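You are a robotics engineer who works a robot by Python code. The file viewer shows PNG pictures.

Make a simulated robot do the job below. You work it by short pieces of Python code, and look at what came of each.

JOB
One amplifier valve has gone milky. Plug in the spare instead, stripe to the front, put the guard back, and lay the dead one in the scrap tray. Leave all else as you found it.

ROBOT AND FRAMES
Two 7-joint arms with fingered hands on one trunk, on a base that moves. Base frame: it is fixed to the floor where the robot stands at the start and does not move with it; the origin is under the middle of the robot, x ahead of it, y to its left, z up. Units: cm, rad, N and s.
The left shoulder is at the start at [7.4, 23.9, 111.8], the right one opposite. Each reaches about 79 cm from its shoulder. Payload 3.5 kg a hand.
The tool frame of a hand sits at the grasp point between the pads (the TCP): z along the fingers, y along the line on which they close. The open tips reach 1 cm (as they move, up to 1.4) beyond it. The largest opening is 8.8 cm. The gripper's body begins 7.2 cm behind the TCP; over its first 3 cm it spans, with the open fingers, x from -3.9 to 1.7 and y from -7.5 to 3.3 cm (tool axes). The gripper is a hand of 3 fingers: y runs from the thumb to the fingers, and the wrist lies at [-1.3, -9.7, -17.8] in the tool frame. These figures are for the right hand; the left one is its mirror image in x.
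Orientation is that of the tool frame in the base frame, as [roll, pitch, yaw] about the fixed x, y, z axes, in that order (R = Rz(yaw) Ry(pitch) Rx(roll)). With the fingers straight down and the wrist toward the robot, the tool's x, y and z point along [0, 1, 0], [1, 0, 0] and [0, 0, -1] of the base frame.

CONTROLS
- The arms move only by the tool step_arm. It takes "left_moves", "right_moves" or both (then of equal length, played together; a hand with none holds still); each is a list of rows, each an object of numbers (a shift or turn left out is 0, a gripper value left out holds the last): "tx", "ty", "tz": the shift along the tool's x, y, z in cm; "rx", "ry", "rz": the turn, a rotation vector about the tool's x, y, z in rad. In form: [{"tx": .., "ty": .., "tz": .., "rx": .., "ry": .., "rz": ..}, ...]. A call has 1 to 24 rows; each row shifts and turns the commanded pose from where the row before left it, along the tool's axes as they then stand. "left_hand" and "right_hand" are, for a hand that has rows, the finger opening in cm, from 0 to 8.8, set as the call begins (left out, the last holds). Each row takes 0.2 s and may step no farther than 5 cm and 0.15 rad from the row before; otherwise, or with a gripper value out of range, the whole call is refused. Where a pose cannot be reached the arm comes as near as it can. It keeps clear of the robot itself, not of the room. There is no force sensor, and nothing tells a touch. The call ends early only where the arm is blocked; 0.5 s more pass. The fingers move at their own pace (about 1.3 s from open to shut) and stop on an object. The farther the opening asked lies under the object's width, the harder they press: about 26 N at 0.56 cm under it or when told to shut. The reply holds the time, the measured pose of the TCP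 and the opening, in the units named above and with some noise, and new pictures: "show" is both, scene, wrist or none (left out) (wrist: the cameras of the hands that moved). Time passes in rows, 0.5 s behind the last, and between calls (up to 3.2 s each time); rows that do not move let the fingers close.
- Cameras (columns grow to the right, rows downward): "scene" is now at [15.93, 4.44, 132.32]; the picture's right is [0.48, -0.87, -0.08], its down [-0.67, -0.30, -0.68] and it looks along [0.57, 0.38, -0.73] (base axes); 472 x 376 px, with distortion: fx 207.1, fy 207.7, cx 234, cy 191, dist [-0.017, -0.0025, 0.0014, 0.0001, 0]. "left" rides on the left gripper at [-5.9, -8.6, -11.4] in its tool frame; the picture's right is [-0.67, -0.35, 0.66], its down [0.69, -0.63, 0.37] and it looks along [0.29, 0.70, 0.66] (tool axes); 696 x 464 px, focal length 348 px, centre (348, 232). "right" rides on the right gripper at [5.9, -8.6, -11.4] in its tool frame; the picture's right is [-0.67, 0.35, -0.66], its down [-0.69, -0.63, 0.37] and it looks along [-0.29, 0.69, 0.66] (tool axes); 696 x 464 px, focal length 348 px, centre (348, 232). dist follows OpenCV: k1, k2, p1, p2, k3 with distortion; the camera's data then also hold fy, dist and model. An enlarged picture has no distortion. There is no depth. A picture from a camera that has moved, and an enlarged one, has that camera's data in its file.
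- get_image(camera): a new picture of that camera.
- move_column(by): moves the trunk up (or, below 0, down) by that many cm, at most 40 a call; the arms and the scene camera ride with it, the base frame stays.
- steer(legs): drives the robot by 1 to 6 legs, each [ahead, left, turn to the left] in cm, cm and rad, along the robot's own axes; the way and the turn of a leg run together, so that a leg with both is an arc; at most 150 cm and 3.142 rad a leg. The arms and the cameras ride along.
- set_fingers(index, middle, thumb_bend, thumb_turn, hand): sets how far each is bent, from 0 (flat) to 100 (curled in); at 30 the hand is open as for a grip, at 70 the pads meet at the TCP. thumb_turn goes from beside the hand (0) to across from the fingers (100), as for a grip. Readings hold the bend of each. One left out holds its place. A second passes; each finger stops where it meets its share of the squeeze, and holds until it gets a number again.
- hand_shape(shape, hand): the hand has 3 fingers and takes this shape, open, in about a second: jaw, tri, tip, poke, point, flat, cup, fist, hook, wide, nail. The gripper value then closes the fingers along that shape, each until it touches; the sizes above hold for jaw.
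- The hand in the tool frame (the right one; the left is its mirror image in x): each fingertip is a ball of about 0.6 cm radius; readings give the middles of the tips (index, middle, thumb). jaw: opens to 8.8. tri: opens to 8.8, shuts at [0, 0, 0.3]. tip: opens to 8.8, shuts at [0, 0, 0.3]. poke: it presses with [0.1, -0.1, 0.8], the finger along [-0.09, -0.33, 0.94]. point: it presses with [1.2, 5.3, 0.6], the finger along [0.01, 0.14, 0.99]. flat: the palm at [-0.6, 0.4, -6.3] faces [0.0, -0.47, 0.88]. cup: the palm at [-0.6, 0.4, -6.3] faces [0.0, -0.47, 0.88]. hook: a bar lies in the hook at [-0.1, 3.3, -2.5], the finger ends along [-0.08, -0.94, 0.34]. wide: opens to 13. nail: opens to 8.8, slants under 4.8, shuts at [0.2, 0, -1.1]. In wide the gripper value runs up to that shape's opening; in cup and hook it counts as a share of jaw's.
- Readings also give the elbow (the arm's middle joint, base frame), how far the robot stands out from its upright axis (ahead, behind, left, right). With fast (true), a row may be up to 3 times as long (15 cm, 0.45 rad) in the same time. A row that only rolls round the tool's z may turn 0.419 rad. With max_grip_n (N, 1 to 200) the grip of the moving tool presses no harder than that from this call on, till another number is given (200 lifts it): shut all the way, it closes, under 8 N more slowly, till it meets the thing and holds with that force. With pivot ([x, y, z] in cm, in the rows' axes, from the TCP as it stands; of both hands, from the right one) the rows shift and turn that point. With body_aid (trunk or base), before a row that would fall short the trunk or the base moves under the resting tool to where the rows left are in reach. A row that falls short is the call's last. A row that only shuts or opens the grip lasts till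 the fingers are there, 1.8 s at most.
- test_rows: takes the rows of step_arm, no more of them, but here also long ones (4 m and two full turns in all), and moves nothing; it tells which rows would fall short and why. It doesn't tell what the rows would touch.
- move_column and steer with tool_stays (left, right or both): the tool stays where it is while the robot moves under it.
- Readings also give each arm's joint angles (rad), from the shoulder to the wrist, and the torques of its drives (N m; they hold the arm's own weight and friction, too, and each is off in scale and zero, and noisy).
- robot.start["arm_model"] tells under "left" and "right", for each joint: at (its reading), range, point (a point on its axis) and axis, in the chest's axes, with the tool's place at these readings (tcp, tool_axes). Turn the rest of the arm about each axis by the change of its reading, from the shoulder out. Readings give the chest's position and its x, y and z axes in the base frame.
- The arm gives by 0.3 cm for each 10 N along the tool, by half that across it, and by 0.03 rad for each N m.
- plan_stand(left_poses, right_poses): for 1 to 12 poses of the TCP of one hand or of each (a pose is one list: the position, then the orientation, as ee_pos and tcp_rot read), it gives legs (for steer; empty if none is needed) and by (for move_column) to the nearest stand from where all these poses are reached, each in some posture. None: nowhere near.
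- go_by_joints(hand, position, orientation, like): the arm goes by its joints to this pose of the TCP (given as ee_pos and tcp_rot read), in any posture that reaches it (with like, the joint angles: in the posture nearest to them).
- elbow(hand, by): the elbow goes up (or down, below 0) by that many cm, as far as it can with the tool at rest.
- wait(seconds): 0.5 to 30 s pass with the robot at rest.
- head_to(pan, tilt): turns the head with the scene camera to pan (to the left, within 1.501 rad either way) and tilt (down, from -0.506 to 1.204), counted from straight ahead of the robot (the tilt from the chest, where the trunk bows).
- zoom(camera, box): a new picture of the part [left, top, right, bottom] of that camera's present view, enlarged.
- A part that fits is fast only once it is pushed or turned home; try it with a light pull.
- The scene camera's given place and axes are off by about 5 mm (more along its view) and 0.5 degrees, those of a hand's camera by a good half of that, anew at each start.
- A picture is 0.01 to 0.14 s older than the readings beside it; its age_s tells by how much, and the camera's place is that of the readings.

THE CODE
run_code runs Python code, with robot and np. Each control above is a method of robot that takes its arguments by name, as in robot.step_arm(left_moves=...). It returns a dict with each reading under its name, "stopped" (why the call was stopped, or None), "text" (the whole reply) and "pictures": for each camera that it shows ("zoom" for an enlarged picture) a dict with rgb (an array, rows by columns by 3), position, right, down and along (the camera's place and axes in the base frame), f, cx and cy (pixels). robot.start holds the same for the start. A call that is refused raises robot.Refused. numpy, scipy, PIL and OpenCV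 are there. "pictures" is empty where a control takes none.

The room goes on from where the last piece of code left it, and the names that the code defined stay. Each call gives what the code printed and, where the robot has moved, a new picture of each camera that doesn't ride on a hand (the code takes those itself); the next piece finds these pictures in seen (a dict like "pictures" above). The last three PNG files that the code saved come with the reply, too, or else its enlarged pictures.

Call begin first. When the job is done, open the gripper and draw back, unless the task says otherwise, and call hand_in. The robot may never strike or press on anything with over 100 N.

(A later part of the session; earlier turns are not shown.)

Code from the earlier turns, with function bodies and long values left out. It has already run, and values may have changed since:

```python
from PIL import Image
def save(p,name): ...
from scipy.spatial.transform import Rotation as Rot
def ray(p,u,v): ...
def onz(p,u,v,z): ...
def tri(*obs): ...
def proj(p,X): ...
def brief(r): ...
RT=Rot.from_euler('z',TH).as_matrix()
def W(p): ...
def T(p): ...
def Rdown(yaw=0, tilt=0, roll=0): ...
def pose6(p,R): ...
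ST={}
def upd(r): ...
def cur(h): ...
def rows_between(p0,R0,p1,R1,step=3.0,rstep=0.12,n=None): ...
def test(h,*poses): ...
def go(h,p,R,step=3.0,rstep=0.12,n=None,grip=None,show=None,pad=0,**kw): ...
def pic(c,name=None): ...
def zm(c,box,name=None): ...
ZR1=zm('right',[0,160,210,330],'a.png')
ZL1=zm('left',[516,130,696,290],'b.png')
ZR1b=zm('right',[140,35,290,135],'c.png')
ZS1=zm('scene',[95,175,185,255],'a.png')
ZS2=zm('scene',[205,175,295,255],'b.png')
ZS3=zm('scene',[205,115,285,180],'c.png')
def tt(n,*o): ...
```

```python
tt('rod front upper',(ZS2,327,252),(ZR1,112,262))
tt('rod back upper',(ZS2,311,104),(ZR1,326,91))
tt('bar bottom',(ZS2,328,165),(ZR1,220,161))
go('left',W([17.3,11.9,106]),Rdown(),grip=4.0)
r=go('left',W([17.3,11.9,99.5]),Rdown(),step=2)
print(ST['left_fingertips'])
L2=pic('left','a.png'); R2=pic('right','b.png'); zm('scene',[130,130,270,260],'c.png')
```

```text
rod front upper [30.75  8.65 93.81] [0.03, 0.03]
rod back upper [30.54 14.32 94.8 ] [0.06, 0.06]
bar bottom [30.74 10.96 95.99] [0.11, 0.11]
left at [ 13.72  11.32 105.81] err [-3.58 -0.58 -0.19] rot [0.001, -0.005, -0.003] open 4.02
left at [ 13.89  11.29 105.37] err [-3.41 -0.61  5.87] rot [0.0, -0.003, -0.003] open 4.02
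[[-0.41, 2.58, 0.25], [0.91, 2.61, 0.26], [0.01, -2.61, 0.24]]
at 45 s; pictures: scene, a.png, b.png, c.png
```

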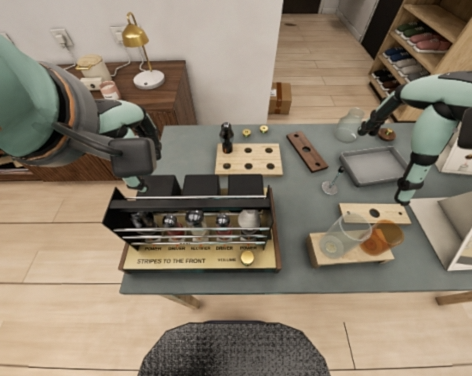

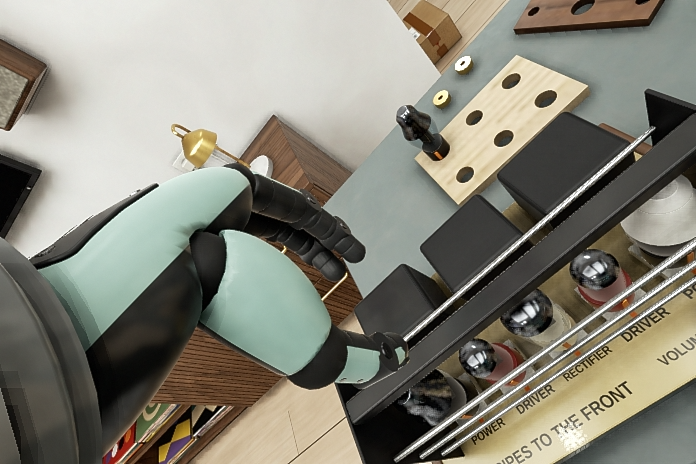

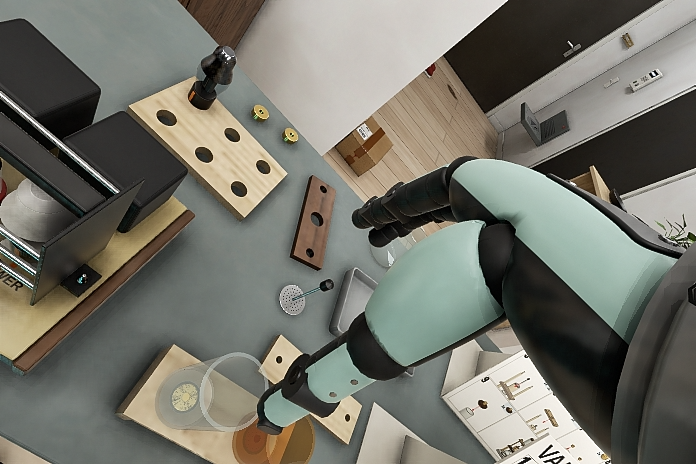

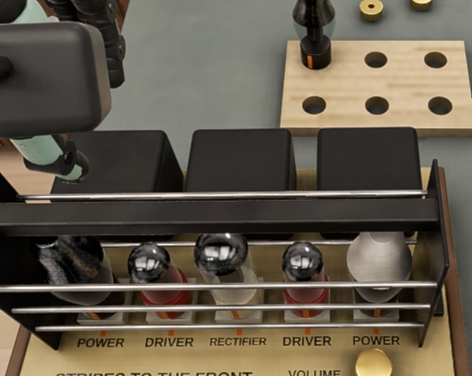

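```python
print(r['text'])
test('left',(W([17.3,11.9,106]),Rdown()),(W([17.3,11.9,95.5]),Rdown()))
```

```text
time_s: 45.1
left_ee_pos: [49.37, 8.37, 105.37]
left_tcp_rot: [-3.141, 0.003, -2.923]
left_opening: 4.02
left_shape: jaw
left_bend: [52.0, 52.0, 50.0, 100.0]
left_fingertips: [[-0.41, 2.58, 0.25], [0.91, 2.61, 0.26], [0.01, -2.61, 0.24]]
left_joint angles: [-0.677, 2.496, 1.632, 2.381, 2.142, -1.691, 2.189]
left_joint torques: [7.35, -1.04, 3.78, -1.42, -0.35, -0.14, 0.02]
left_elbow: [21.63, -12.07, 126.72]
left hand out of reach, approached as far as the arm can: row 1 (row 1: joint 2 at its end (1 is at the shoulder); short by 1.5 cm and 0.0 rad)
right_ee_pos: [76.87, 13.57, 108.15]
right_tcp_rot: [-3.142, 0.004, -2.919]
right_opening: 8.77
right_shape: jaw
right_bend: [30.0, 30.0, 30.0, 97.0]
right_fingertips: [[0.56, 4.95, 0.18], [-0.88, 4.99, 0.29], [-0.03, -4.94, 0.18]]
right_joint angles: [1.936, 1.41, -0.775, 2.534, -2.189, 2.196, -2.33]
right_joint torques: [5.7, 2.42, 3.97, -3.41, -0.37, -0.13, -0.12]
right_elbow: [106.01, 9.92, 121.26]
left joints allow a turn about the tool's z of: [1.92, 0.0]
trunk travel left (down, up): [-16.4, 29.1]
robot x, y, heading: [66.94, -26.11, 1.793]
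stands out: [43.0, 25.5, 45.9, 54.4]
chest position: [67.21, -20.45, 108.4]
chest axes: [[-0.2167, 0.9471, -0.2367], [-0.9755, -0.2198, 0.0135], [-0.0392, 0.2338, 0.9715]]
head pan, tilt: [0.0, 0.75]
2 rows: left hand would fall short: row 1, 2 (row 1: joint 2 at its end (1 is at the shoulder); short by 3.4 cm and 0.0 rad; another posture of the arm reaches the last pose; with body_aid the robot looks for a place from which the rows are in reach)
left fingertips at the last pose, as now bent (base frame): [[52.6, 12.2, 95.4], [51.3, 11.9, 95.4], [53.3, 7.1, 95.5]]
at 45 s; pictures: scene
```

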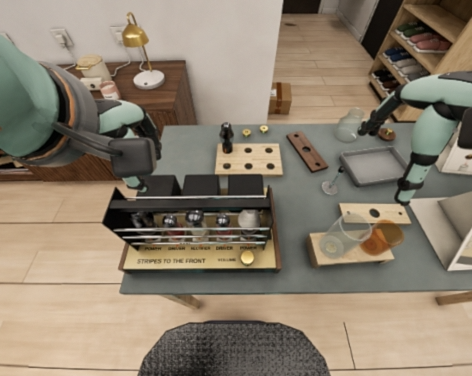

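```python
r=upd(robot.elbow(hand='left',by=-10)); print(r['text'])
test('left',(W([17.3,11.9,106]),Rdown()),(W([17.3,11.9,95.5]),Rdown()),(W([17.3,11.9,112]),Rdown()))
```

```text
time_s: 45.6
left_ee_pos: [49.37, 8.38, 105.37]
left_tcp_rot: [-3.139, 0.003, -2.923]
left_opening: 4.02
left_shape: jaw
left_bend: [52.0, 52.0, 50.0, 100.0]
left_fingertips: [[-0.41, 2.58, 0.25], [0.91, 2.61, 0.26], [0.01, -2.61, 0.24]]
left_joint angles: [-0.677, 2.496, 1.632, 2.381, 2.142, -1.691, 2.189]
left_joint torques: [7.73, -0.82, 3.64, -1.3, -0.38, -0.17, 0.04]
left_elbow: [21.63, -12.07, 126.72]
left hand out of reach, approached as far as the arm can: row 1
right_ee_pos: [76.87, 13.57, 108.15]
right_tcp_rot: [-3.142, 0.004, -2.919]
right_opening: 8.77
right_shape: jaw
right_bend: [30.0, 30.0, 30.0, 97.0]
right_fingertips: [[0.56, 4.95, 0.18], [-0.88, 4.99, 0.29], [-0.03, -4.94, 0.18]]
right_joint angles: [1.936, 1.41, -0.775, 2.534, -2.189, 2.196, -2.33]
right_joint torques: [6.18, 2.49, 4.18, -3.25, -0.33, -0.12, -0.06]
right_elbow: [106.01, 9.92, 121.26]
trunk travel left (down, up): [-16.4, 29.1]
robot x, y, heading: [66.94, -26.11, 1.793]
stands out: [43.0, 25.5, 45.9, 54.4]
chest position: [67.21, -20.44, 108.4]
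chest axes: [[-0.2166, 0.9471, -0.2368], [-0.9755, -0.2198, 0.0135], [-0.0393, 0.2339, 0.9715]]
head pan, tilt: [0.0, 0.75]
4 rows: left hand would fall short: row 1, 2, 3, 4 (row 1: joint 2 at its end (1 is at the shoulder); short by 3.4 cm and 0.0 rad; another posture of the arm reaches the last pose; with body_aid the robot looks for a place from which the rows are in reach)
left fingertips at the last pose, as now bent (base frame): [[52.5, 12.2, 111.9], [51.2, 11.9, 111.9], [53.2, 7.0, 112.0]]
at 46 s; pictures: scene
```

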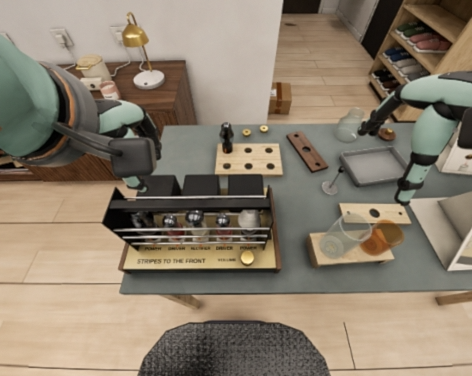

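```python
from scipy.optimize import least_squares
AM=robot.start['arm_model']
def chest():
    return np.array(ST['chest position'],float), np.array(ST['chest axes'],float).T
def fk(h,q,ch=None,full=False):
    m=AM[h]; R=np.eye(3); t=np.zeros(3); pts=[]
    for i in range(7):
        a=np.array(m['axis'][i]);a=a/np.linalg.norm(a);c=np.array(m['point'][i])
        pts.append(R@c+t)
        Ri=Rot.from_rotvec(a*(q[i]-m['at'][i])).as_matrix()
        t=t+R@(c-Ri@c); R=R@Ri
    p=R@np.array(m['tcp'])+t; Rt=R@np.array(m['tool_axes']).T
    cp,cR=ch or chest()
    if full: return cp+cR@p,cR@Rt,[cp+cR@x for x in pts]
    return cp+cR@p,cR@Rt
def ik(h,p,R,q0,ch=None,wm=0.3):
    rg=np.array(AM[h]['range']);mid=rg.mean(1);hw=(rg[:,1]-rg[:,0])/2
    def f(q):
        a,B=fk(h,q,ch)
        return np.r_[(a-p),20*Rot.from_matrix(B@R.T).as_rotvec(),wm*((q-mid)/hw)**3]
    s=least_squares(f,np.clip(q0,rg[:,0]+1e-3,rg[:,1]-1e-3),bounds=(rg[:,0],rg[:,1]),max_nfev=80)
    q=s.x; return q,np.linalg.norm(s.fun[:6]),np.min(np.minimum(q-rg[:,0],rg[:,1]-q))
for h in('left','right'):
    print(fk(h,ST[h+'_joint angles'])[0]-cur(h)[0])
def sols(h,p,R,n=25,ch=None):
    rg=np.array(AM[h]['range']);out=[];rs=np.random.RandomState(0)
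    for i in range(n):
        q,e,m=ik(h,p,R,rs.uniform(rg[:,0],rg[:,1]),ch)
        if e<0.2 and not any(np.abs(q-o[0]).max()<0.3 for o in out): out.append((q,m))
    out.sort(key=lambda o:-o[1])
    for q,m in out: print(q,'margin %.2f'%m,'elbow',T(fk(h,q,ch,True)[2][3]))
    return out
for z in (95.5,110):
    print(z); o=sols('left',W([17.3,11.9,z]),Rdown(),n=14)
```

```text
[ 0.21 -0.26  0.37]
[ 0.14 -0.39  0.33]
95.5
110
[ 2.39  1.15 -1.3   2.35 -2.06  1.9  -2.  ] margin 0.16 elbow [-12.62   4.07 129.1 ]
[ 2.43  1.16 -1.34  2.35  2.29 -1.85  2.33] margin 0.16 elbow [-12.62   3.46 129.72]
at 46 s; pictures: none, as the robot has not moved
```

```python
r=upd(robot.move_column(by=12)); brief(r); print(r['chest position'],r['chest axes'],r['left_joint angles'],r['right_joint angles'])
for z in (95.5,110):
    print(z); o=sols('left',W([17.3,11.9,z]),Rdown(),n=14)
test('left',(W([17.3,11.9,112]),Rdown()),(W([17.3,11.9,95.5]),Rdown()),(W([17.3,11.9,112]),Rdown()))
```

```text
stopped None; time_s 47.7; left_ee_pos [50.29, 4.7, 122.2]; left_tcp_rot [3.018, 0.01, -2.921]; left_opening 4.02; right_ee_pos [77.04, 13.79, 120.05]; right_tcp_rot [-3.14, 0.006, -2.92]; right_opening 8.77; robot x, y, heading [66.94, -26.12, 1.793]; trunk travel left (down, up) [-28.4, 17.1]; stands out [42.9, 25.5, 45.9, 54.3]; 
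[68.34, -24.34, 120.88] [[-0.22, 0.9709, -0.0947], [-0.9755, -0.2197, 0.0136], [-0.0076, 0.0954, 0.9954]] [-0.62, 2.485, 1.548, 2.379, 2.131, -1.62, 2.149] [1.838, 1.395, -1.002, 2.449, -2.211, 1.983, -2.307]
95.5
[ 0.25 -0.12 -0.48  2.34  1.8   2.48  2.5 ] margin 0.17 elbow [  6.15 -14.14  91.82]
[ 0.28 -0.06 -0.5   2.34  0.69 -2.53  1.4 ] margin 0.17 elbow [  4.6  -13.13  91.84]
[ 0.94  0.68 -1.06  2.37  2.71  2.37 -2.52] margin 0.14 elbow [-11.99   3.36 106.98]
[ 1.22  0.79 -1.34  2.38  1.32 -2.11  2.51] margin 0.13 elbow [-12.31   6.72 114.87]
[ 1.99  0.68 -2.08  2.37 -2.8   1.43 -1.16] margin 0.06 elbow [ -3.15   8.93 133.61]
110
[ 2.16  1.   -1.72  2.43 -2.34  1.52 -1.61] margin 0.08 elbow [ -9.99   3.24 139.94]
[ 2.01  1.01 -1.55  2.43  1.74 -1.68  2.44] margin 0.08 elbow [-11.17   4.65 136.72]
[ 1.3   0.72 -0.8   2.42  2.86  2.84 -2.8 ] margin 0.00 elbow [-10.09   8.38 117.49]
5 rows: left hand would fall short: row 1, 2, 3, 4, 5 (row 1: joint 2 at its end (1 is at the shoulder); short by 11.4 cm and 0.122 rad; another posture of the arm reaches the last pose; with body_aid the robot looks for a place from which the rows are in reach)
left fingertips at the last pose, as now bent (base frame): [[52.4, 12.3, 111.8], [51.0, 12.0, 111.8], [53.1, 7.1, 111.9]]
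at 48 s; pictures: scene
```

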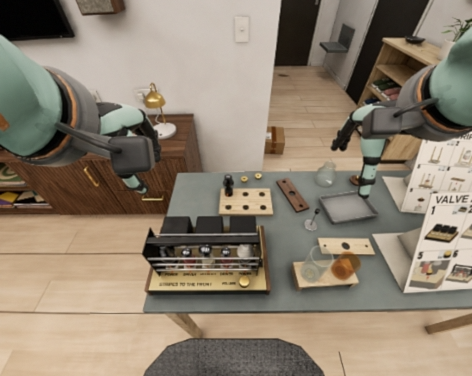

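```python
r=upd(robot.steer(legs=[[-12,0,0]])); brief(r); print(T(list(r['robot x, y, heading'][:2])+[0]))
for z in (95.5,112):
    print('L',z); o=sols('left',W([17.3,11.9,z]),Rdown(),n=14)
for z in (87,105):
    print('R',z); o=sols('right',W([27.8,11.9,z]),Rdown(),n=14)
```

```text
stopped None; time_s 49.5; left_ee_pos [52.76, -6.68, 122.25]; left_tcp_rot [3.014, 0.01, -2.925]; left_opening 4.02; right_ee_pos [79.6, 2.27, 120.13]; right_tcp_rot [3.142, 0.006, -2.923]; right_opening 8.77; robot x, y, heading [69.09, -37.12, 1.792]; trunk travel left (down, up) [-28.3, 17.1]; stands out [42.6, 25.5, 45.9, 54.2]; 
[ 23.13 -37.42   0.  ]
L 95.5
[ 0.89  0.57 -0.81  1.96  1.13 -2.05  1.82] margin 0.55 elbow [ -9.46  -8.26 105.14]
[ 1.18  0.75 -1.16  1.97  1.2  -1.79  2.  ] margin 0.54 elbow [-11.78  -5.01 113.72]
[ 0.53 -0.13 -0.23  1.94  2.14  2.19  2.67] margin 0.28 elbow [  6.82 -17.89  94.94]
[ 1.84  0.76 -1.95  1.97 -2.61  1.2  -1.53] margin 0.25 elbow [ -6.55  -2.53 130.41]
[ 0.85  0.52 -0.75  1.96  2.81  2.1  -2.79] margin 0.05 elbow [ -8.61  -9.01 103.65]
L 112
[ 2.1   0.97 -1.75  2.01 -2.21  1.34 -1.93] margin 0.51 elbow [ -9.65  -7.22 138.58]
[ 1.81  0.97 -1.4   2.01  1.7  -1.65  2.01] margin 0.50 elbow [-11.61  -5.19 132.35]
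R 87
[ 1.01  0.5  -1.17  1.75  0.94 -1.76  1.92] margin 0.77 elbow [ 56.48  -6.42 105.45]
[ 0.76  0.34 -0.86  1.74  0.77 -1.89  1.67] margin 0.74 elbow [ 53.79 -11.21  98.87]
[ 1.77  0.46 -2.08  1.74 -2.66  1.14 -1.34] margin 0.20 elbow [ 49.35  -0.64 124.94]
[ 0.76  0.34 -0.86  1.74  2.71  1.89 -2.68] margin 0.16 elbow [ 53.85 -11.13  98.95]
[ 0.42 -0.2  -0.33  1.72  2.22  1.79  2.98] margin 0.03 elbow [ 40.86 -21.4   93.43]
R 105
[ 1.38  0.63 -1.05  1.92  1.54 -2.1   2.13] margin 0.60 elbow [ 56.98  -2.07 117.32]
[ 1.7   0.74 -1.43  1.92  1.55 -1.71  2.14] margin 0.59 elbow [ 57.23  -2.1  126.64]
[ 2.08  0.71 -1.87  1.92 -2.3   1.27 -1.7 ] margin 0.57 elbow [ 53.77  -4.15 136.03]
[ 0.84 -0.16 -0.26  1.89  1.72  2.73  2.36] margin 0.13 elbow [ 40.   -11.47  99.99]
[ 1.19  0.48 -0.81  1.91  2.85  2.39 -2.84] margin 0.01 elbow [ 54.64  -3.23 110.85]
at 49 s; pictures: scene
```

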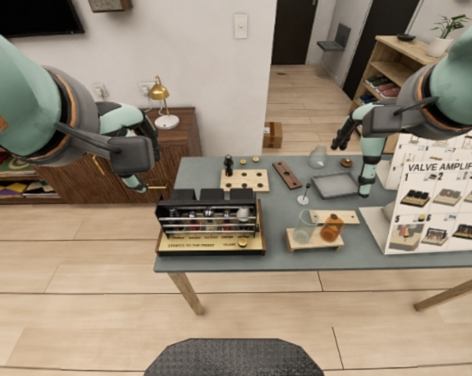

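```python
def gj(h,p,R,like):
    q,e,m=ik(h,p,R,np.array(like)); print('like',q,e,m)
    x=pose6(p,R)
    r=upd(robot.go_by_joints(hand=h,position=x[:3],orientation=x[3:],like=[float(a) for a in q]))
    print(r['stopped'],T(cur(h)[0]),r[h+'_joint angles'],T(r[h+'_elbow']))
    return r
gj('left',W([5,10,118]),Rdown(),[1.6,0.95,-1.3,2.0,1.6,-1.7,2.0])
gj('right',W([42,10,116]),Rdown(),[1.5,0.8,-1.2,2.0,1.55,-1.9,2.1])
test('left',(W([17.3,11.9,112]),Rdown()),(W([17.3,11.9,95.5]),Rdown()),(W([17.3,11.9,112]),Rdown()))
test('right',(W([27.8,11.9,106]),Rdown()),(W([27.8,11.9,86]),Rdown()),(W([27.8,11.9,106]),Rdown()))
```

```text
like [ 1.77  1.39 -1.25  2.13  1.87 -1.62  1.68] 0.0019453878363799447 0.3833575720268083
None [  4.99   9.98 118.22] [1.782, 1.405, -1.241, 2.152, 1.894, -1.641, 1.703] [-23.17 -15.83 132.92]
like [ 1.83  1.29 -1.32  2.15  1.84 -1.65  1.81] 0.0023200447033849274 0.36706613777820474
None [ 42.06   9.93 116.11] [1.841, 1.297, -1.333, 2.161, 1.834, -1.641, 1.808] [ 67.83 -13.19 134.2 ]
5 rows: every row is in reach
left fingertips at the last pose, as now bent (base frame): [[52.6, 12.4, 111.7], [51.2, 12.1, 111.7], [53.2, 7.2, 111.7]]
6 rows: every row is in reach
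right fingertips at the last pose, as now bent (base frame): [[61.2, 16.8, 105.7], [62.5, 17.2, 105.6], [63.8, 7.2, 105.8]]
at 58 s; pictures: scene
```

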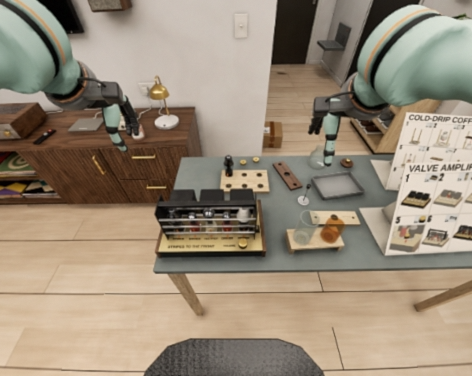

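```python
_go=go
def go(h,p,R,**k):
    r=_go(h,p,R,**k)
    for l in r['text'].split('\n'):
        if 'reach' in l or 'block' in l or 'short' in l or 'touch' in l: print('  !!',l)
    return r
go('left',W([17.3,11.9,108]),Rdown(),grip=3.6)
go('left',W([17.3,11.9,99.5]),Rdown(),step=2)
go('right',W([45,10,104]),Rdown())
print(ST['left_joint angles'],ST['right_joint angles'])
L2=pic('left','a.png'); R2=pic('right','b.png'); zm('scene',[140,150,280,260],'c.png')
```

```text
left at [ 17.52  12.2  108.07] err [0.22 0.3  0.07] rot [0.003, -0.0, -0.003] open 3.49
left at [17.14 11.54 99.51] err [-0.16 -0.36  0.01] rot [0.004, -0.002, -0.007] open 3.49
right at [ 45.     9.91 103.89] err [-0.   -0.09 -0.11] rot [-0.003, 0.001, -0.004] open 8.76
[1.545, 0.883, -1.473, 2.065, 1.33, -1.595, 2.133] [1.522, 1.321, -1.396, 2.258, 1.414, -1.466, 1.85]
at 62 s; pictures: scene, a.png, b.png, c.png
```

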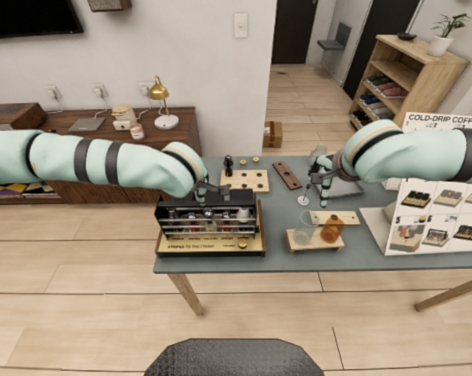

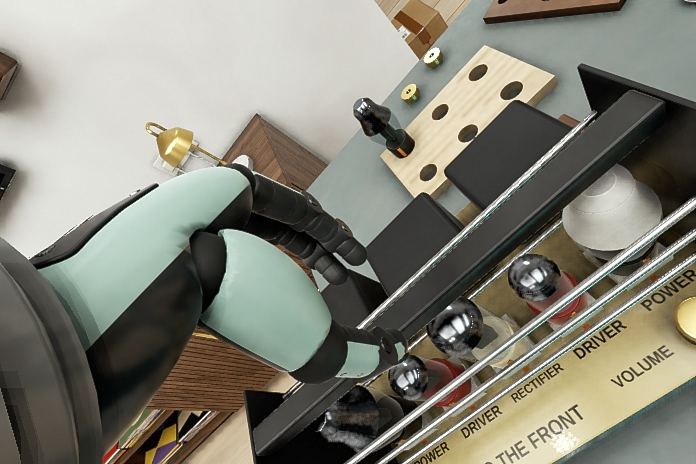

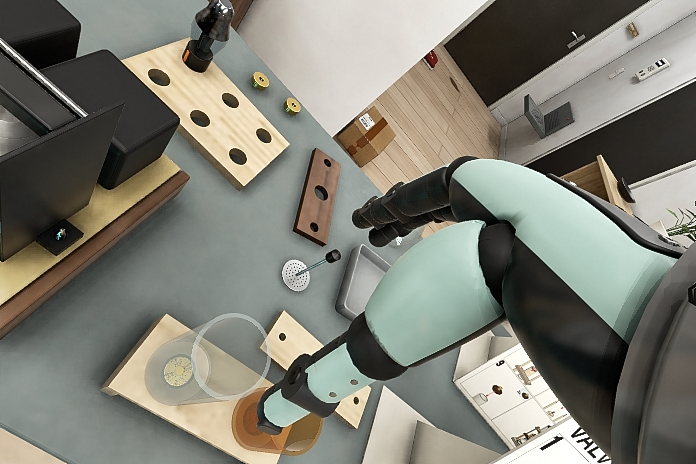

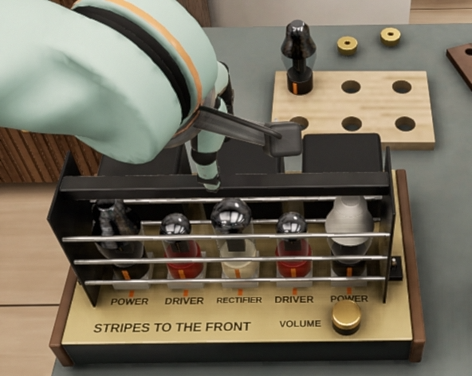

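```python
for i in range(3):
    r=upd(robot.wait(seconds=0.5)); print(T(cur('left')[0]),r['left_tcp_rot'],T(cur('right')[0]))
for i in range(2):
    r=upd(robot.step_arm(left_moves=[dict(tx=0.)])); print(T(cur('left')[0]),r['left_tcp_rot'])
ZL2=zm('left',[540,40,696,160],'a.png')
ZL2b=zm('left',[215,350,385,464],'b.png')
```

```text
[17.14 11.54 99.52] [3.138, 0.003, -2.927] [ 44.92   9.9  103.97]
[17.13 11.55 99.52] [3.138, 0.003, -2.927] [ 44.92   9.92 103.97]
[17.13 11.55 99.52] [3.138, 0.003, -2.927] [ 44.92   9.92 103.97]
[17.16 11.5  99.43] [3.138, 0.003, -2.926]
[17.17 11.49 99.42] [3.138, 0.003, -2.927]
at 65 s; pictures: scene, a.png, b.png
```

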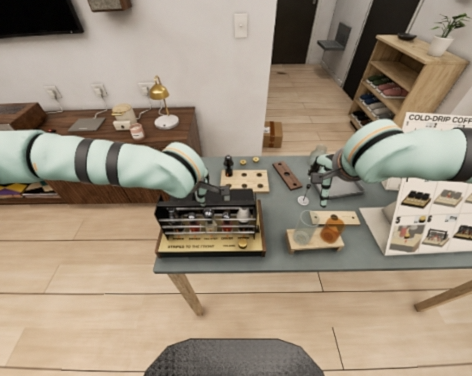

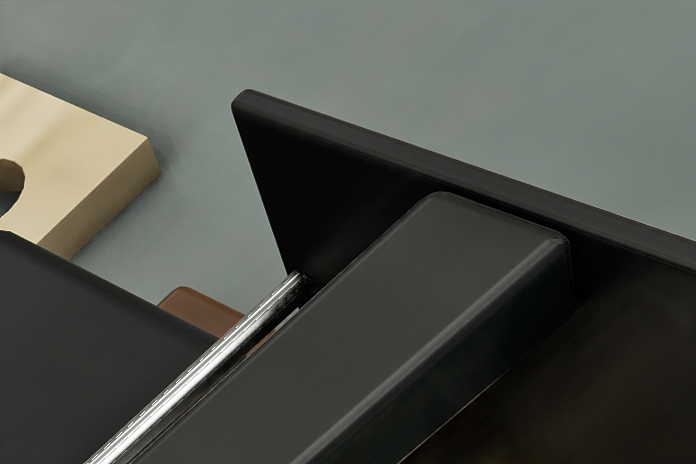

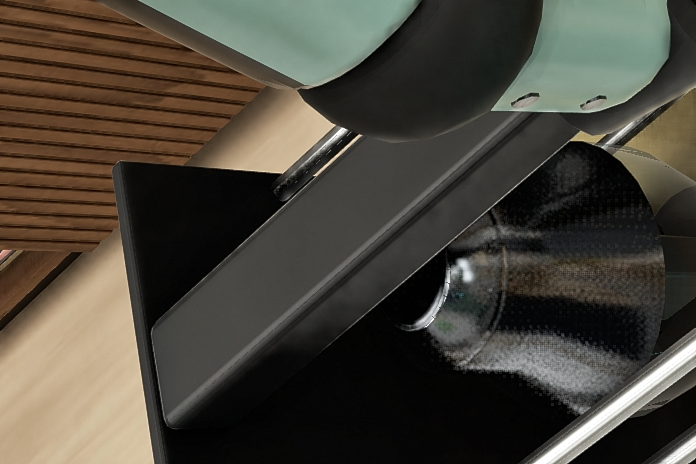

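```python
tt('gL back top',(ZL2b,118,163),(ZL1,234,36))
tt('barL back',(ZL2b,156,330),(ZL1,342,87))
tt('barL front',(ZL2b,168,418),(ZL1,397,118))
tt('gR back top',(ZL2,240,95),(ZR1,393,49))
tt('barR back',(ZL2,438,195),(ZR1,290,104))
tt('barR front',(ZL2,560,240),(ZR1,241,141))
for p,uv in [(ZL2,(438,195)),(ZL2,(560,240)),(ZL2b,(156,330)),(ZL2b,(168,418))]: print(T(onz(p,*uv,96.5)))
# bar front face lower edge, on plane v=11.1
def onv(p,u,v,vv):
    o,d=ray(p,u,v);o=T(o);d=RT.T@d;return o+d*(vv-o[1])/d[1]
print(onv(ZL2,500,375,11.1),onv(ZL2,500,292,11.1))
# fingertip projection check
p,R=cur('left')
for f in ST['left_fingertips']: print(proj(L2,p+R@np.array(f)))
```

```text
gL back top [ 3.81 15.43 95.75] [0.03, 0.03]
barL back [ 4.07 12.54 95.72] [0.04, 0.04]
barL front [ 4.1  11.22 95.75] [0.0, 0.0]
gR back top [30.91 15.6  95.95] [0.09, 0.09]
barR back [30.64 12.74 95.94] [0.12, 0.12]
barR front [30.69 11.42 95.86] [0.1, 0.1]
[30.34 12.23 96.5 ]
[30.35 10.95 96.5 ]
[ 5.06 12.01 96.5 ]
[ 5.02 10.81 96.5 ]
[29.71 11.1  94.91] [29.84 11.1  96.23]
[356.06 255.54]
[335.83 273.61]
[391.55 346.37]
at 65 s; pictures: none, as the robot has not moved
```

```python
go('left',W([17.4,11.95,97.5]),Rdown(),step=1)
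go('left',W([17.4,11.95,95.5]),Rdown(),step=1)
L3=pic('left','a.png'); zm('left',[290,220,470,400],'b.png'); zm('scene',[175,170,245,230],'c.png')
```

```text
left at [17.53 11.98 97.62] err [0.13 0.03 0.12] rot [-0.006, -0.003, 0.005] open 3.49
left at [17.33 12.02 95.21] err [-0.07  0.07 -0.29] rot [-0.001, -0.001, 0.004] open 3.49
at 67 s; pictures: scene, a.png, b.png, c.png
```

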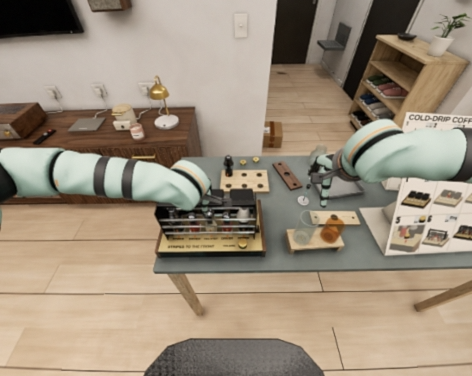

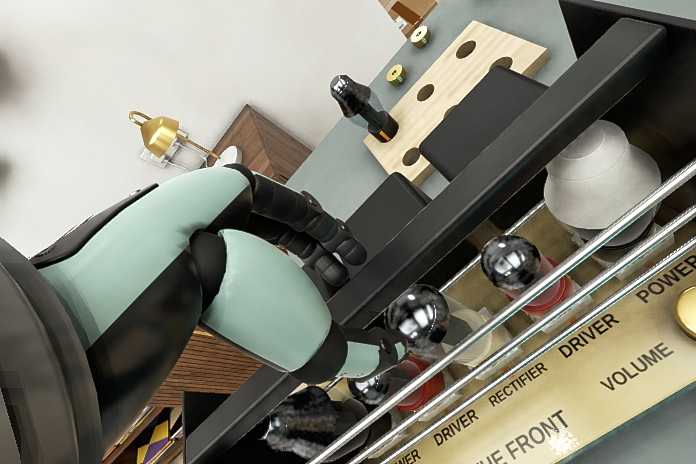

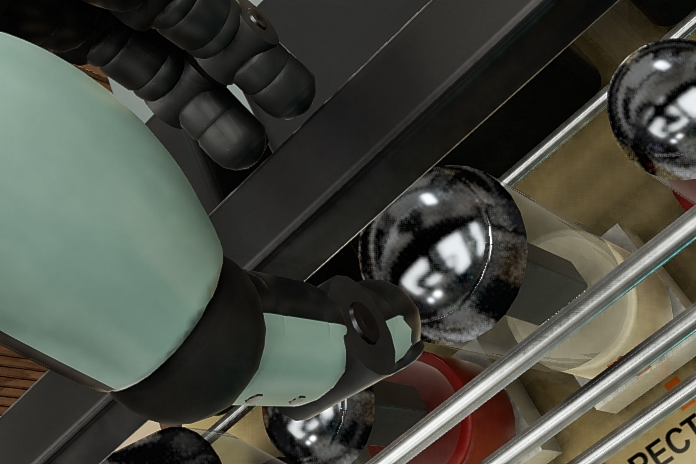

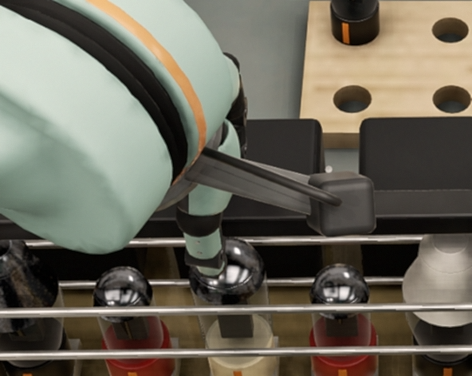

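```python
Zc=zm('left',[290,220,470,400]); Ze=zm('left',[560,0,696,100],'a.png')
print(onv(Zc,500,95,11.12),onv(Zc,500,32,11.12),onv(Zc,360,43,12.7))
p,R=cur('left')
for f in ST['left_fingertips']: print(T(p+R@np.array(f)),proj(Zc,p+R@np.array(f)))
```

```text
[21.05 11.12 94.86] [21.83 11.12 96.08] [20.03 12.7  96.21]
[17.81 14.44 94.83] [282.71  89.28]
[16.39 14.46 94.89] [231.07 135.61]
[17.35  9.58 94.89] [372.24 320.31]
at 67 s; pictures: a.png
```

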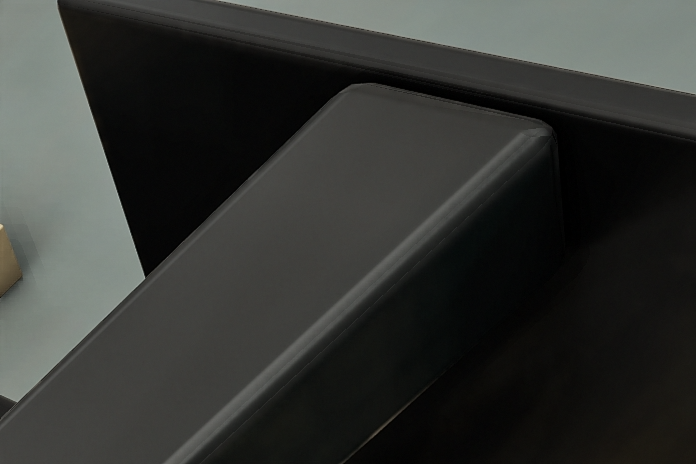

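```python
def rel(h,d=(0,0,0),rv=(0,0,0),n=1,grip=None,pad=0,**kw):
    # shift d and turn rv given in the table frame, split into n rows
    p0,R0=cur(h)
    return go(h,p0+RT@np.array(d,float),Rot.from_rotvec(RT@np.array(rv,float)).as_matrix()@R0,n=n,grip=grip,pad=pad,**kw)
rel('left',(0,-0.05,0.4))
ref_before=dict(L=pic('left'),R=pic('right'))
ZR_foot0=zm('right',[20,200,110,270])
r=upd(robot.step_arm(left_moves=[dict(tx=0.)]*8,left_hand=0,max_grip_n=25))
print(T(cur('left')[0]),r['left_tcp_rot'],r['left_opening'],r['left_fingertips'],r['left_joint torques'])
G_grasp=cur('left')
L4=pic('left','a.png'); zm('left',[290,220,470,400],'b.png')
ZR_foot1=zm('right',[20,200,110,270]); Image.fromarray(np.hstack([ZR_foot0['rgb'],ZR_foot1['rgb']])).save('c.png')
```

```text
left at [17.28 12.04 95.69] err [-0.05  0.07  0.08] rot [0.0, 0.0, 0.0] open 3.49
[17.25 12.05 95.65] [-3.14, 0.001, -2.914] 0.87 [[-0.45, 0.99, 0.33], [0.93, 1.0, 0.27], [0.04, -1.29, 0.21]] [16.14, 3.43, 6.27, 1.31, -0.42, 0.03, 0.1]
at 70 s; pictures: scene, a.png, b.png, c.png
```

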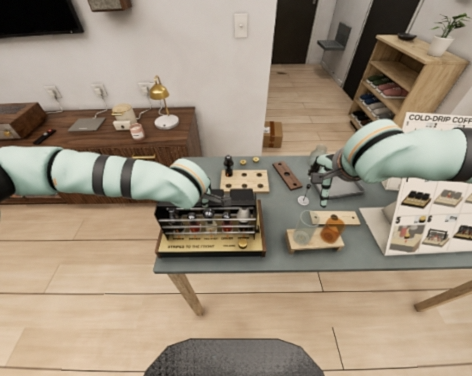

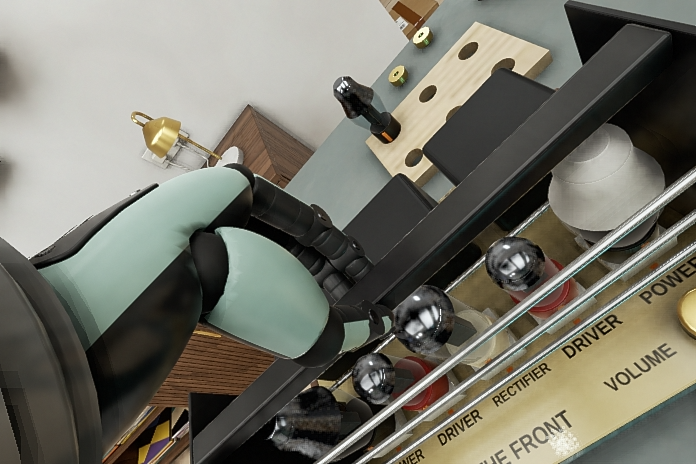

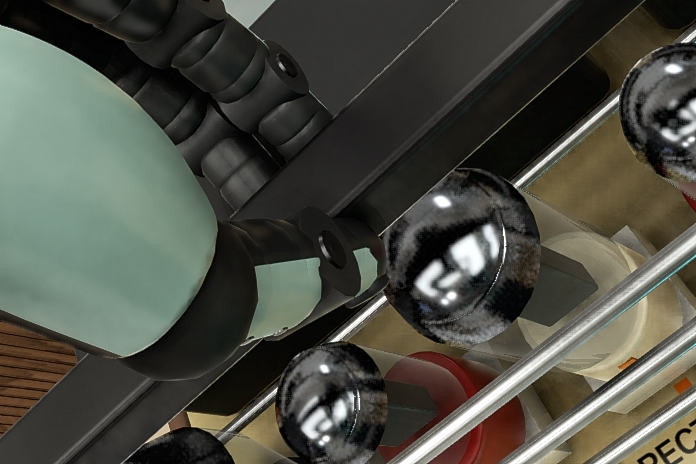

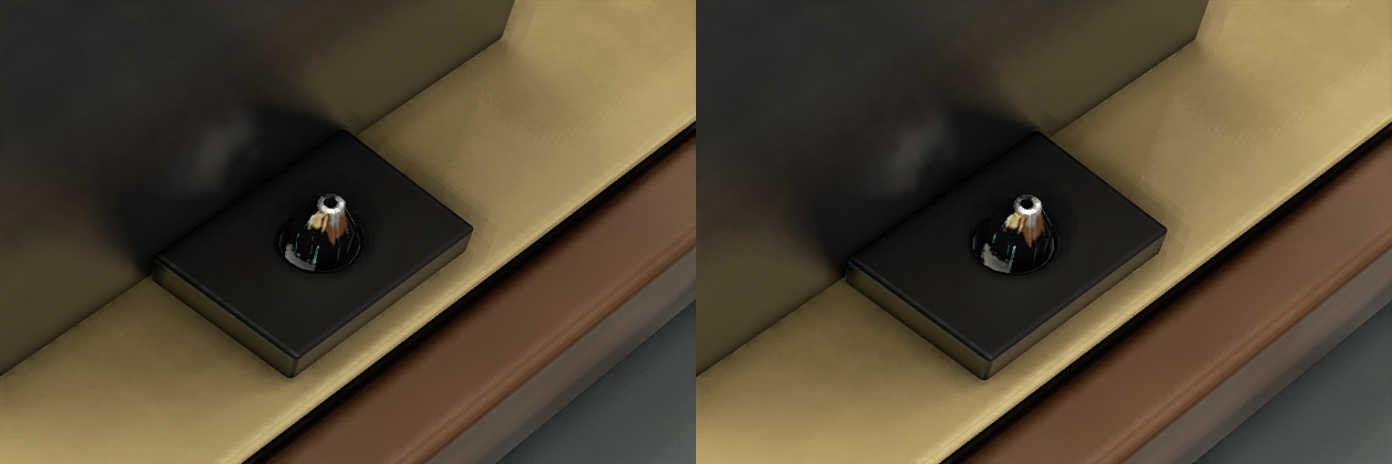

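```python
rel('left',(0,0,2.5),n=8)
print(ST['left_fingertips'],ST['left_joint torques'])
L5=pic('left','a.png'); pic('right','b.png'); zm('scene',[145,185,275,265],'c.png')
```

```text
left at [17.38 12.03 98.24] err [ 0.13 -0.02  0.09] rot [0.0, 0.0, -0.002] open 0.84
[[-0.62, 1.04, 0.34], [0.93, 1.0, 0.27], [-0.11, -1.27, 0.21]] [18.05, 4.66, 7.39, 1.34, -0.75, -0.39, 0.07]
at 72 s; pictures: scene, a.png, b.png, c.png
```

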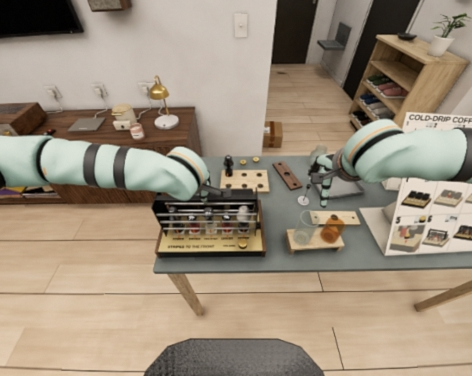

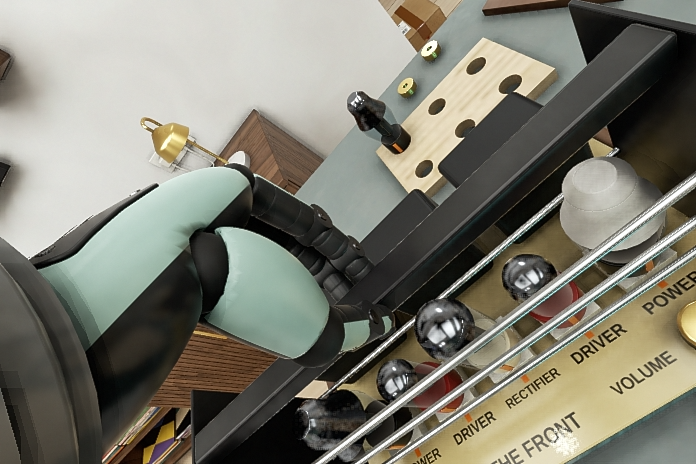

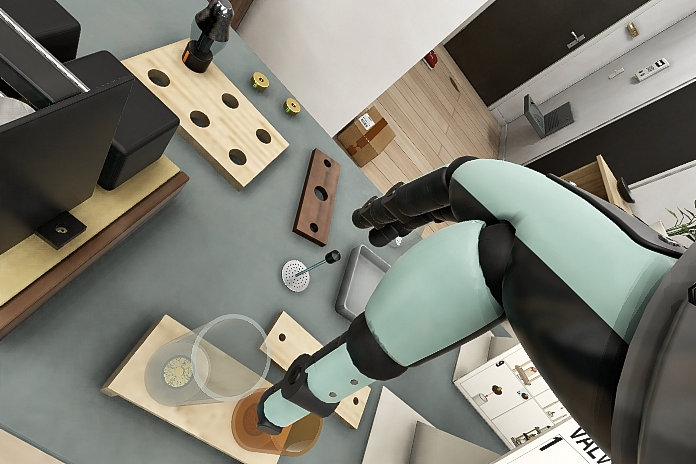

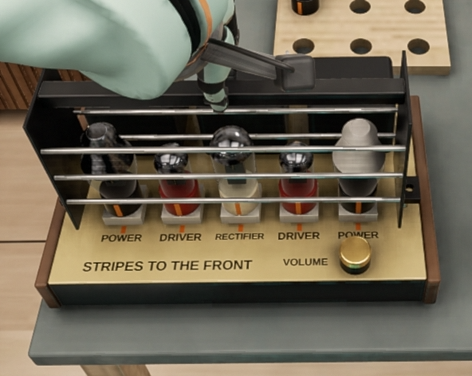

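```python
G_lift=cur('left')
p,R=G_grasp
go('left',p+[0,0,8],R,step=0.6)
a=zm('scene',[145,165,275,265],'a.png')
go('left',p+[0,0,16],R,step=0.8)
print(ST['left_fingertips'],ST['left_joint angles'])
L6=pic('left','b.png'); zm('scene',[135,135,285,265],'c.png')
```

```text
left at [ 17.28  11.93 103.61] err [ 0.02 -0.12 -0.04] rot [-0.002, -0.0, -0.002] open 0.84
left at [ 17.21  12.14 111.62] err [-0.04  0.09 -0.03] rot [-0.0, 0.002, -0.002] open 0.83
[[-0.62, 1.04, 0.34], [0.93, 1.0, 0.27], [-0.11, -1.27, 0.21]] [1.782, 0.967, -1.354, 2.035, 1.702, -1.7, 2.04]
at 77 s; pictures: scene, a.png, b.png, c.png
```

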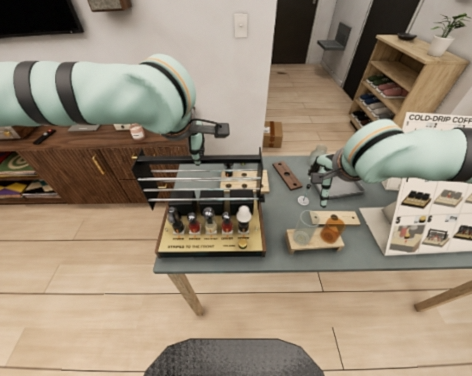

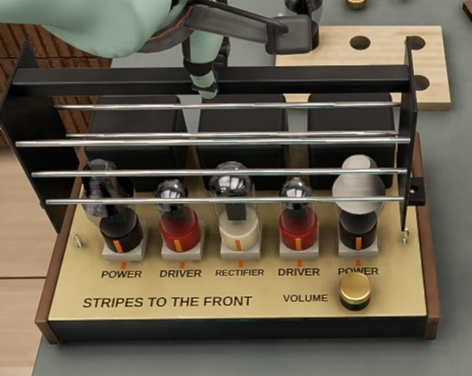

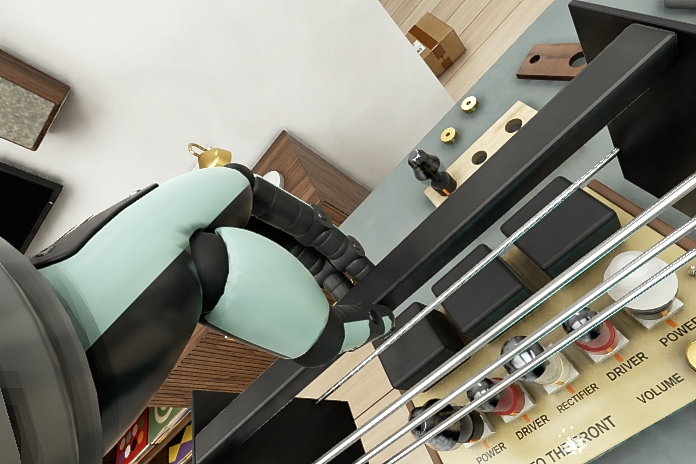

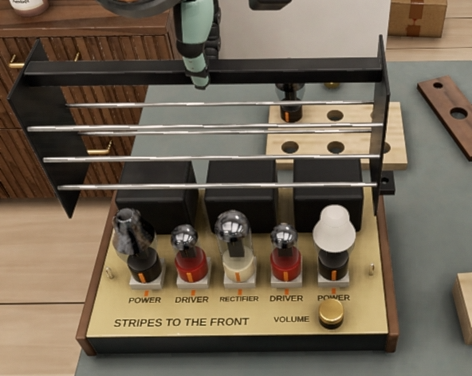

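```python
go('left',W([-6,12,111.6]),G_grasp[1],step=1.2)
print(ST['left_fingertips'],ST['left_joint angles'])
go('right',W([41,12,102]),Rdown())
go('right',W([38,10,100]),Rdown())
R3=pic('right','a.png'); ZS4=zm('scene',[205,190,285,260],'b.png'); L7=pic('left','c.png')
```

```text
left at [ -5.88  11.88 111.82] err [ 0.12 -0.12  0.22] rot [-0.0, 0.002, -0.002] open 0.81
[[-0.71, 0.88, 0.31], [0.89, 1.11, 0.47], [0.19, -1.18, 0.23]] [1.459, 1.642, -1.206, 2.105, 1.686, -1.288, 1.306]
right at [ 40.87  12.25 102.03] err [-0.13  0.25  0.03] rot [0.001, 0.0, 0.005] open 8.76
right at [ 38.09   9.83 100.04] err [ 0.09 -0.17  0.04] rot [-0.001, -0.0, -0.0] open 8.76
at 84 s; pictures: scene, a.png, b.png, c.png
```

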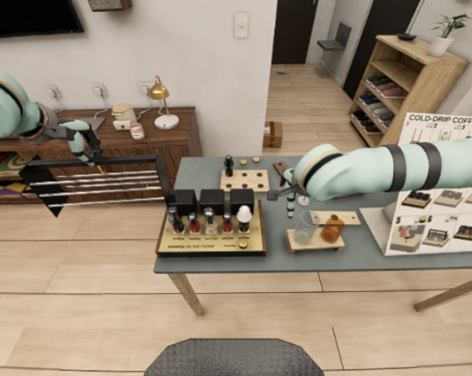

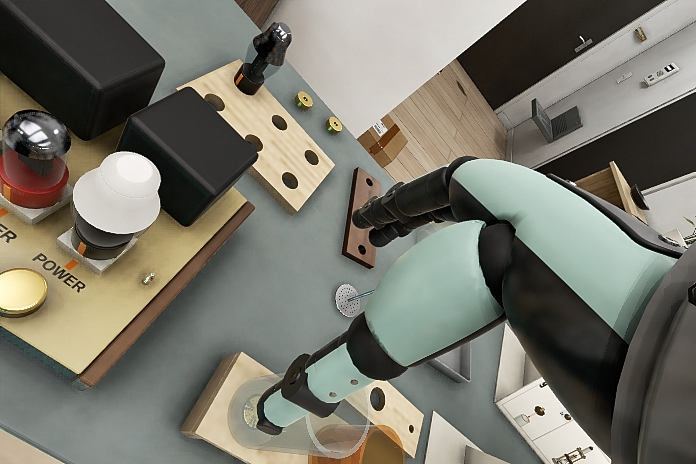

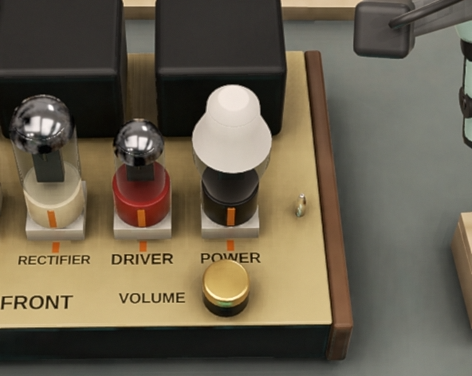

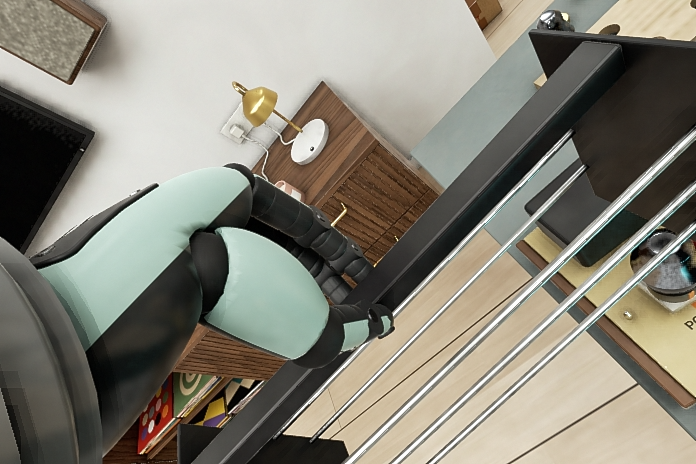

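```python
print(ST['left_fingertips'],ST['left_bend'],ST['left_opening'],ST['left_joint torques'])
zm('left',[290,220,470,400],'a.png'); ZG=zm('scene',[10,110,190,240],'b.png')
for n,p,uvs in [('then',L6,[(632,24),(675,37),(570,3),(193,392)]),('now',L7,[(585,42),(620,45),(530,31),(179,424)])]:
    pass
print(T(onz(L7,585,42,112.3)),T(onz(L7,620,45,112.3)),T(onz(L7,530,31,112.3)),T(onz(L7,179,424,112.3)))
print(T(onz(L6,632,24,112.1)),T(onz(L6,675,37,112.1)),T(onz(L6,570,3,112.1)),T(onz(L6,193,392,112.1)))
```

```text
[[-0.43, 1.08, 0.45], [0.95, 0.9, 0.28], [-0.05, -1.2, 0.22]] [66.0, 67.0, 63.0, 100.0] 0.78 [13.08, 4.34, 7.3, -0.31, -0.5, 0.33, 0.09]
[  6.45  12.93 112.3 ] [  6.68  11.81 112.3 ] [  6.24  15.35 112.3 ] [-19.8   13.53 112.3 ]
[ 30.77  12.41 112.1 ] [ 30.69  10.94 112.1 ] [ 31.    15.22 112.1 ] [  4.61  15.   112.1 ]
at 84 s; pictures: a.png, b.png
```

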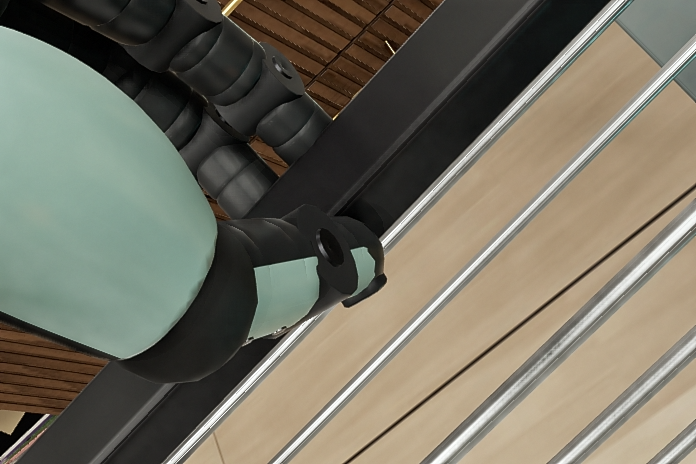

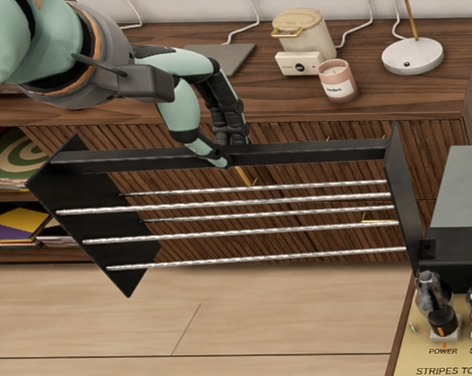

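```python
ims=[]
for i in range(4):
    r=upd(robot.wait(seconds=0.5)); p=pic('left'); ims.append(p['rgb'][::2,::2])
    print(r['time_s'],r['left_fingertips'],r['left_opening'])
Image.fromarray(np.vstack([np.hstack(ims[:2]),np.hstack(ims[2:])])).save('a.png')
```

```text
84.5 [[-0.43, 1.08, 0.45], [0.95, 0.9, 0.28], [-0.05, -1.2, 0.22]] 0.78
85.0 [[-0.43, 1.08, 0.45], [0.95, 0.9, 0.28], [-0.05, -1.2, 0.22]] 0.78
85.5 [[-0.44, 0.97, 0.24], [0.98, 1.0, 0.32], [0.07, -1.19, 0.3]] 0.77
86.0 [[-0.44, 0.97, 0.24], [0.98, 1.0, 0.32], [0.07, -1.19, 0.3]] 0.77
at 86 s; pictures: scene, a.png
```

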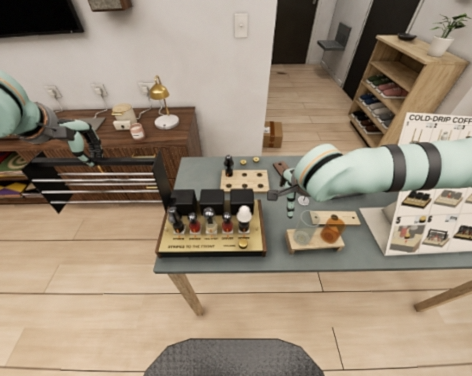

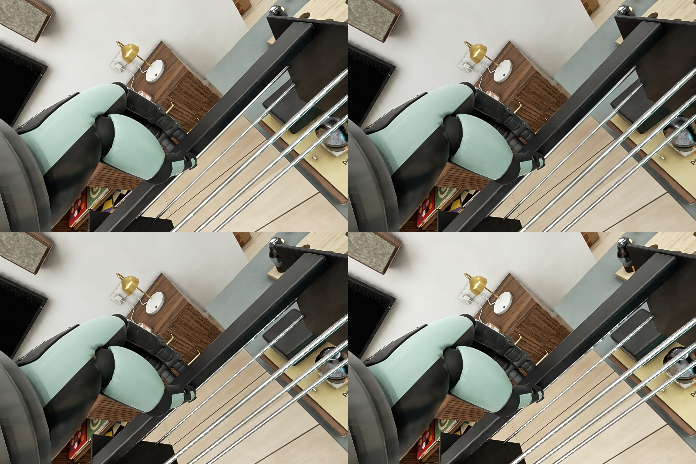

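```python
L8=pic('left','a.png'); ZG=zm('scene',[10,125,190,235],'b.png')
Image.fromarray(np.vstack([np.hstack([L5['rgb'],L6['rgb']]),np.hstack([L7['rgb'],L8['rgb']])])).save('c.png')
```

```text
at 86 s; pictures: a.png, b.png, c.png
```

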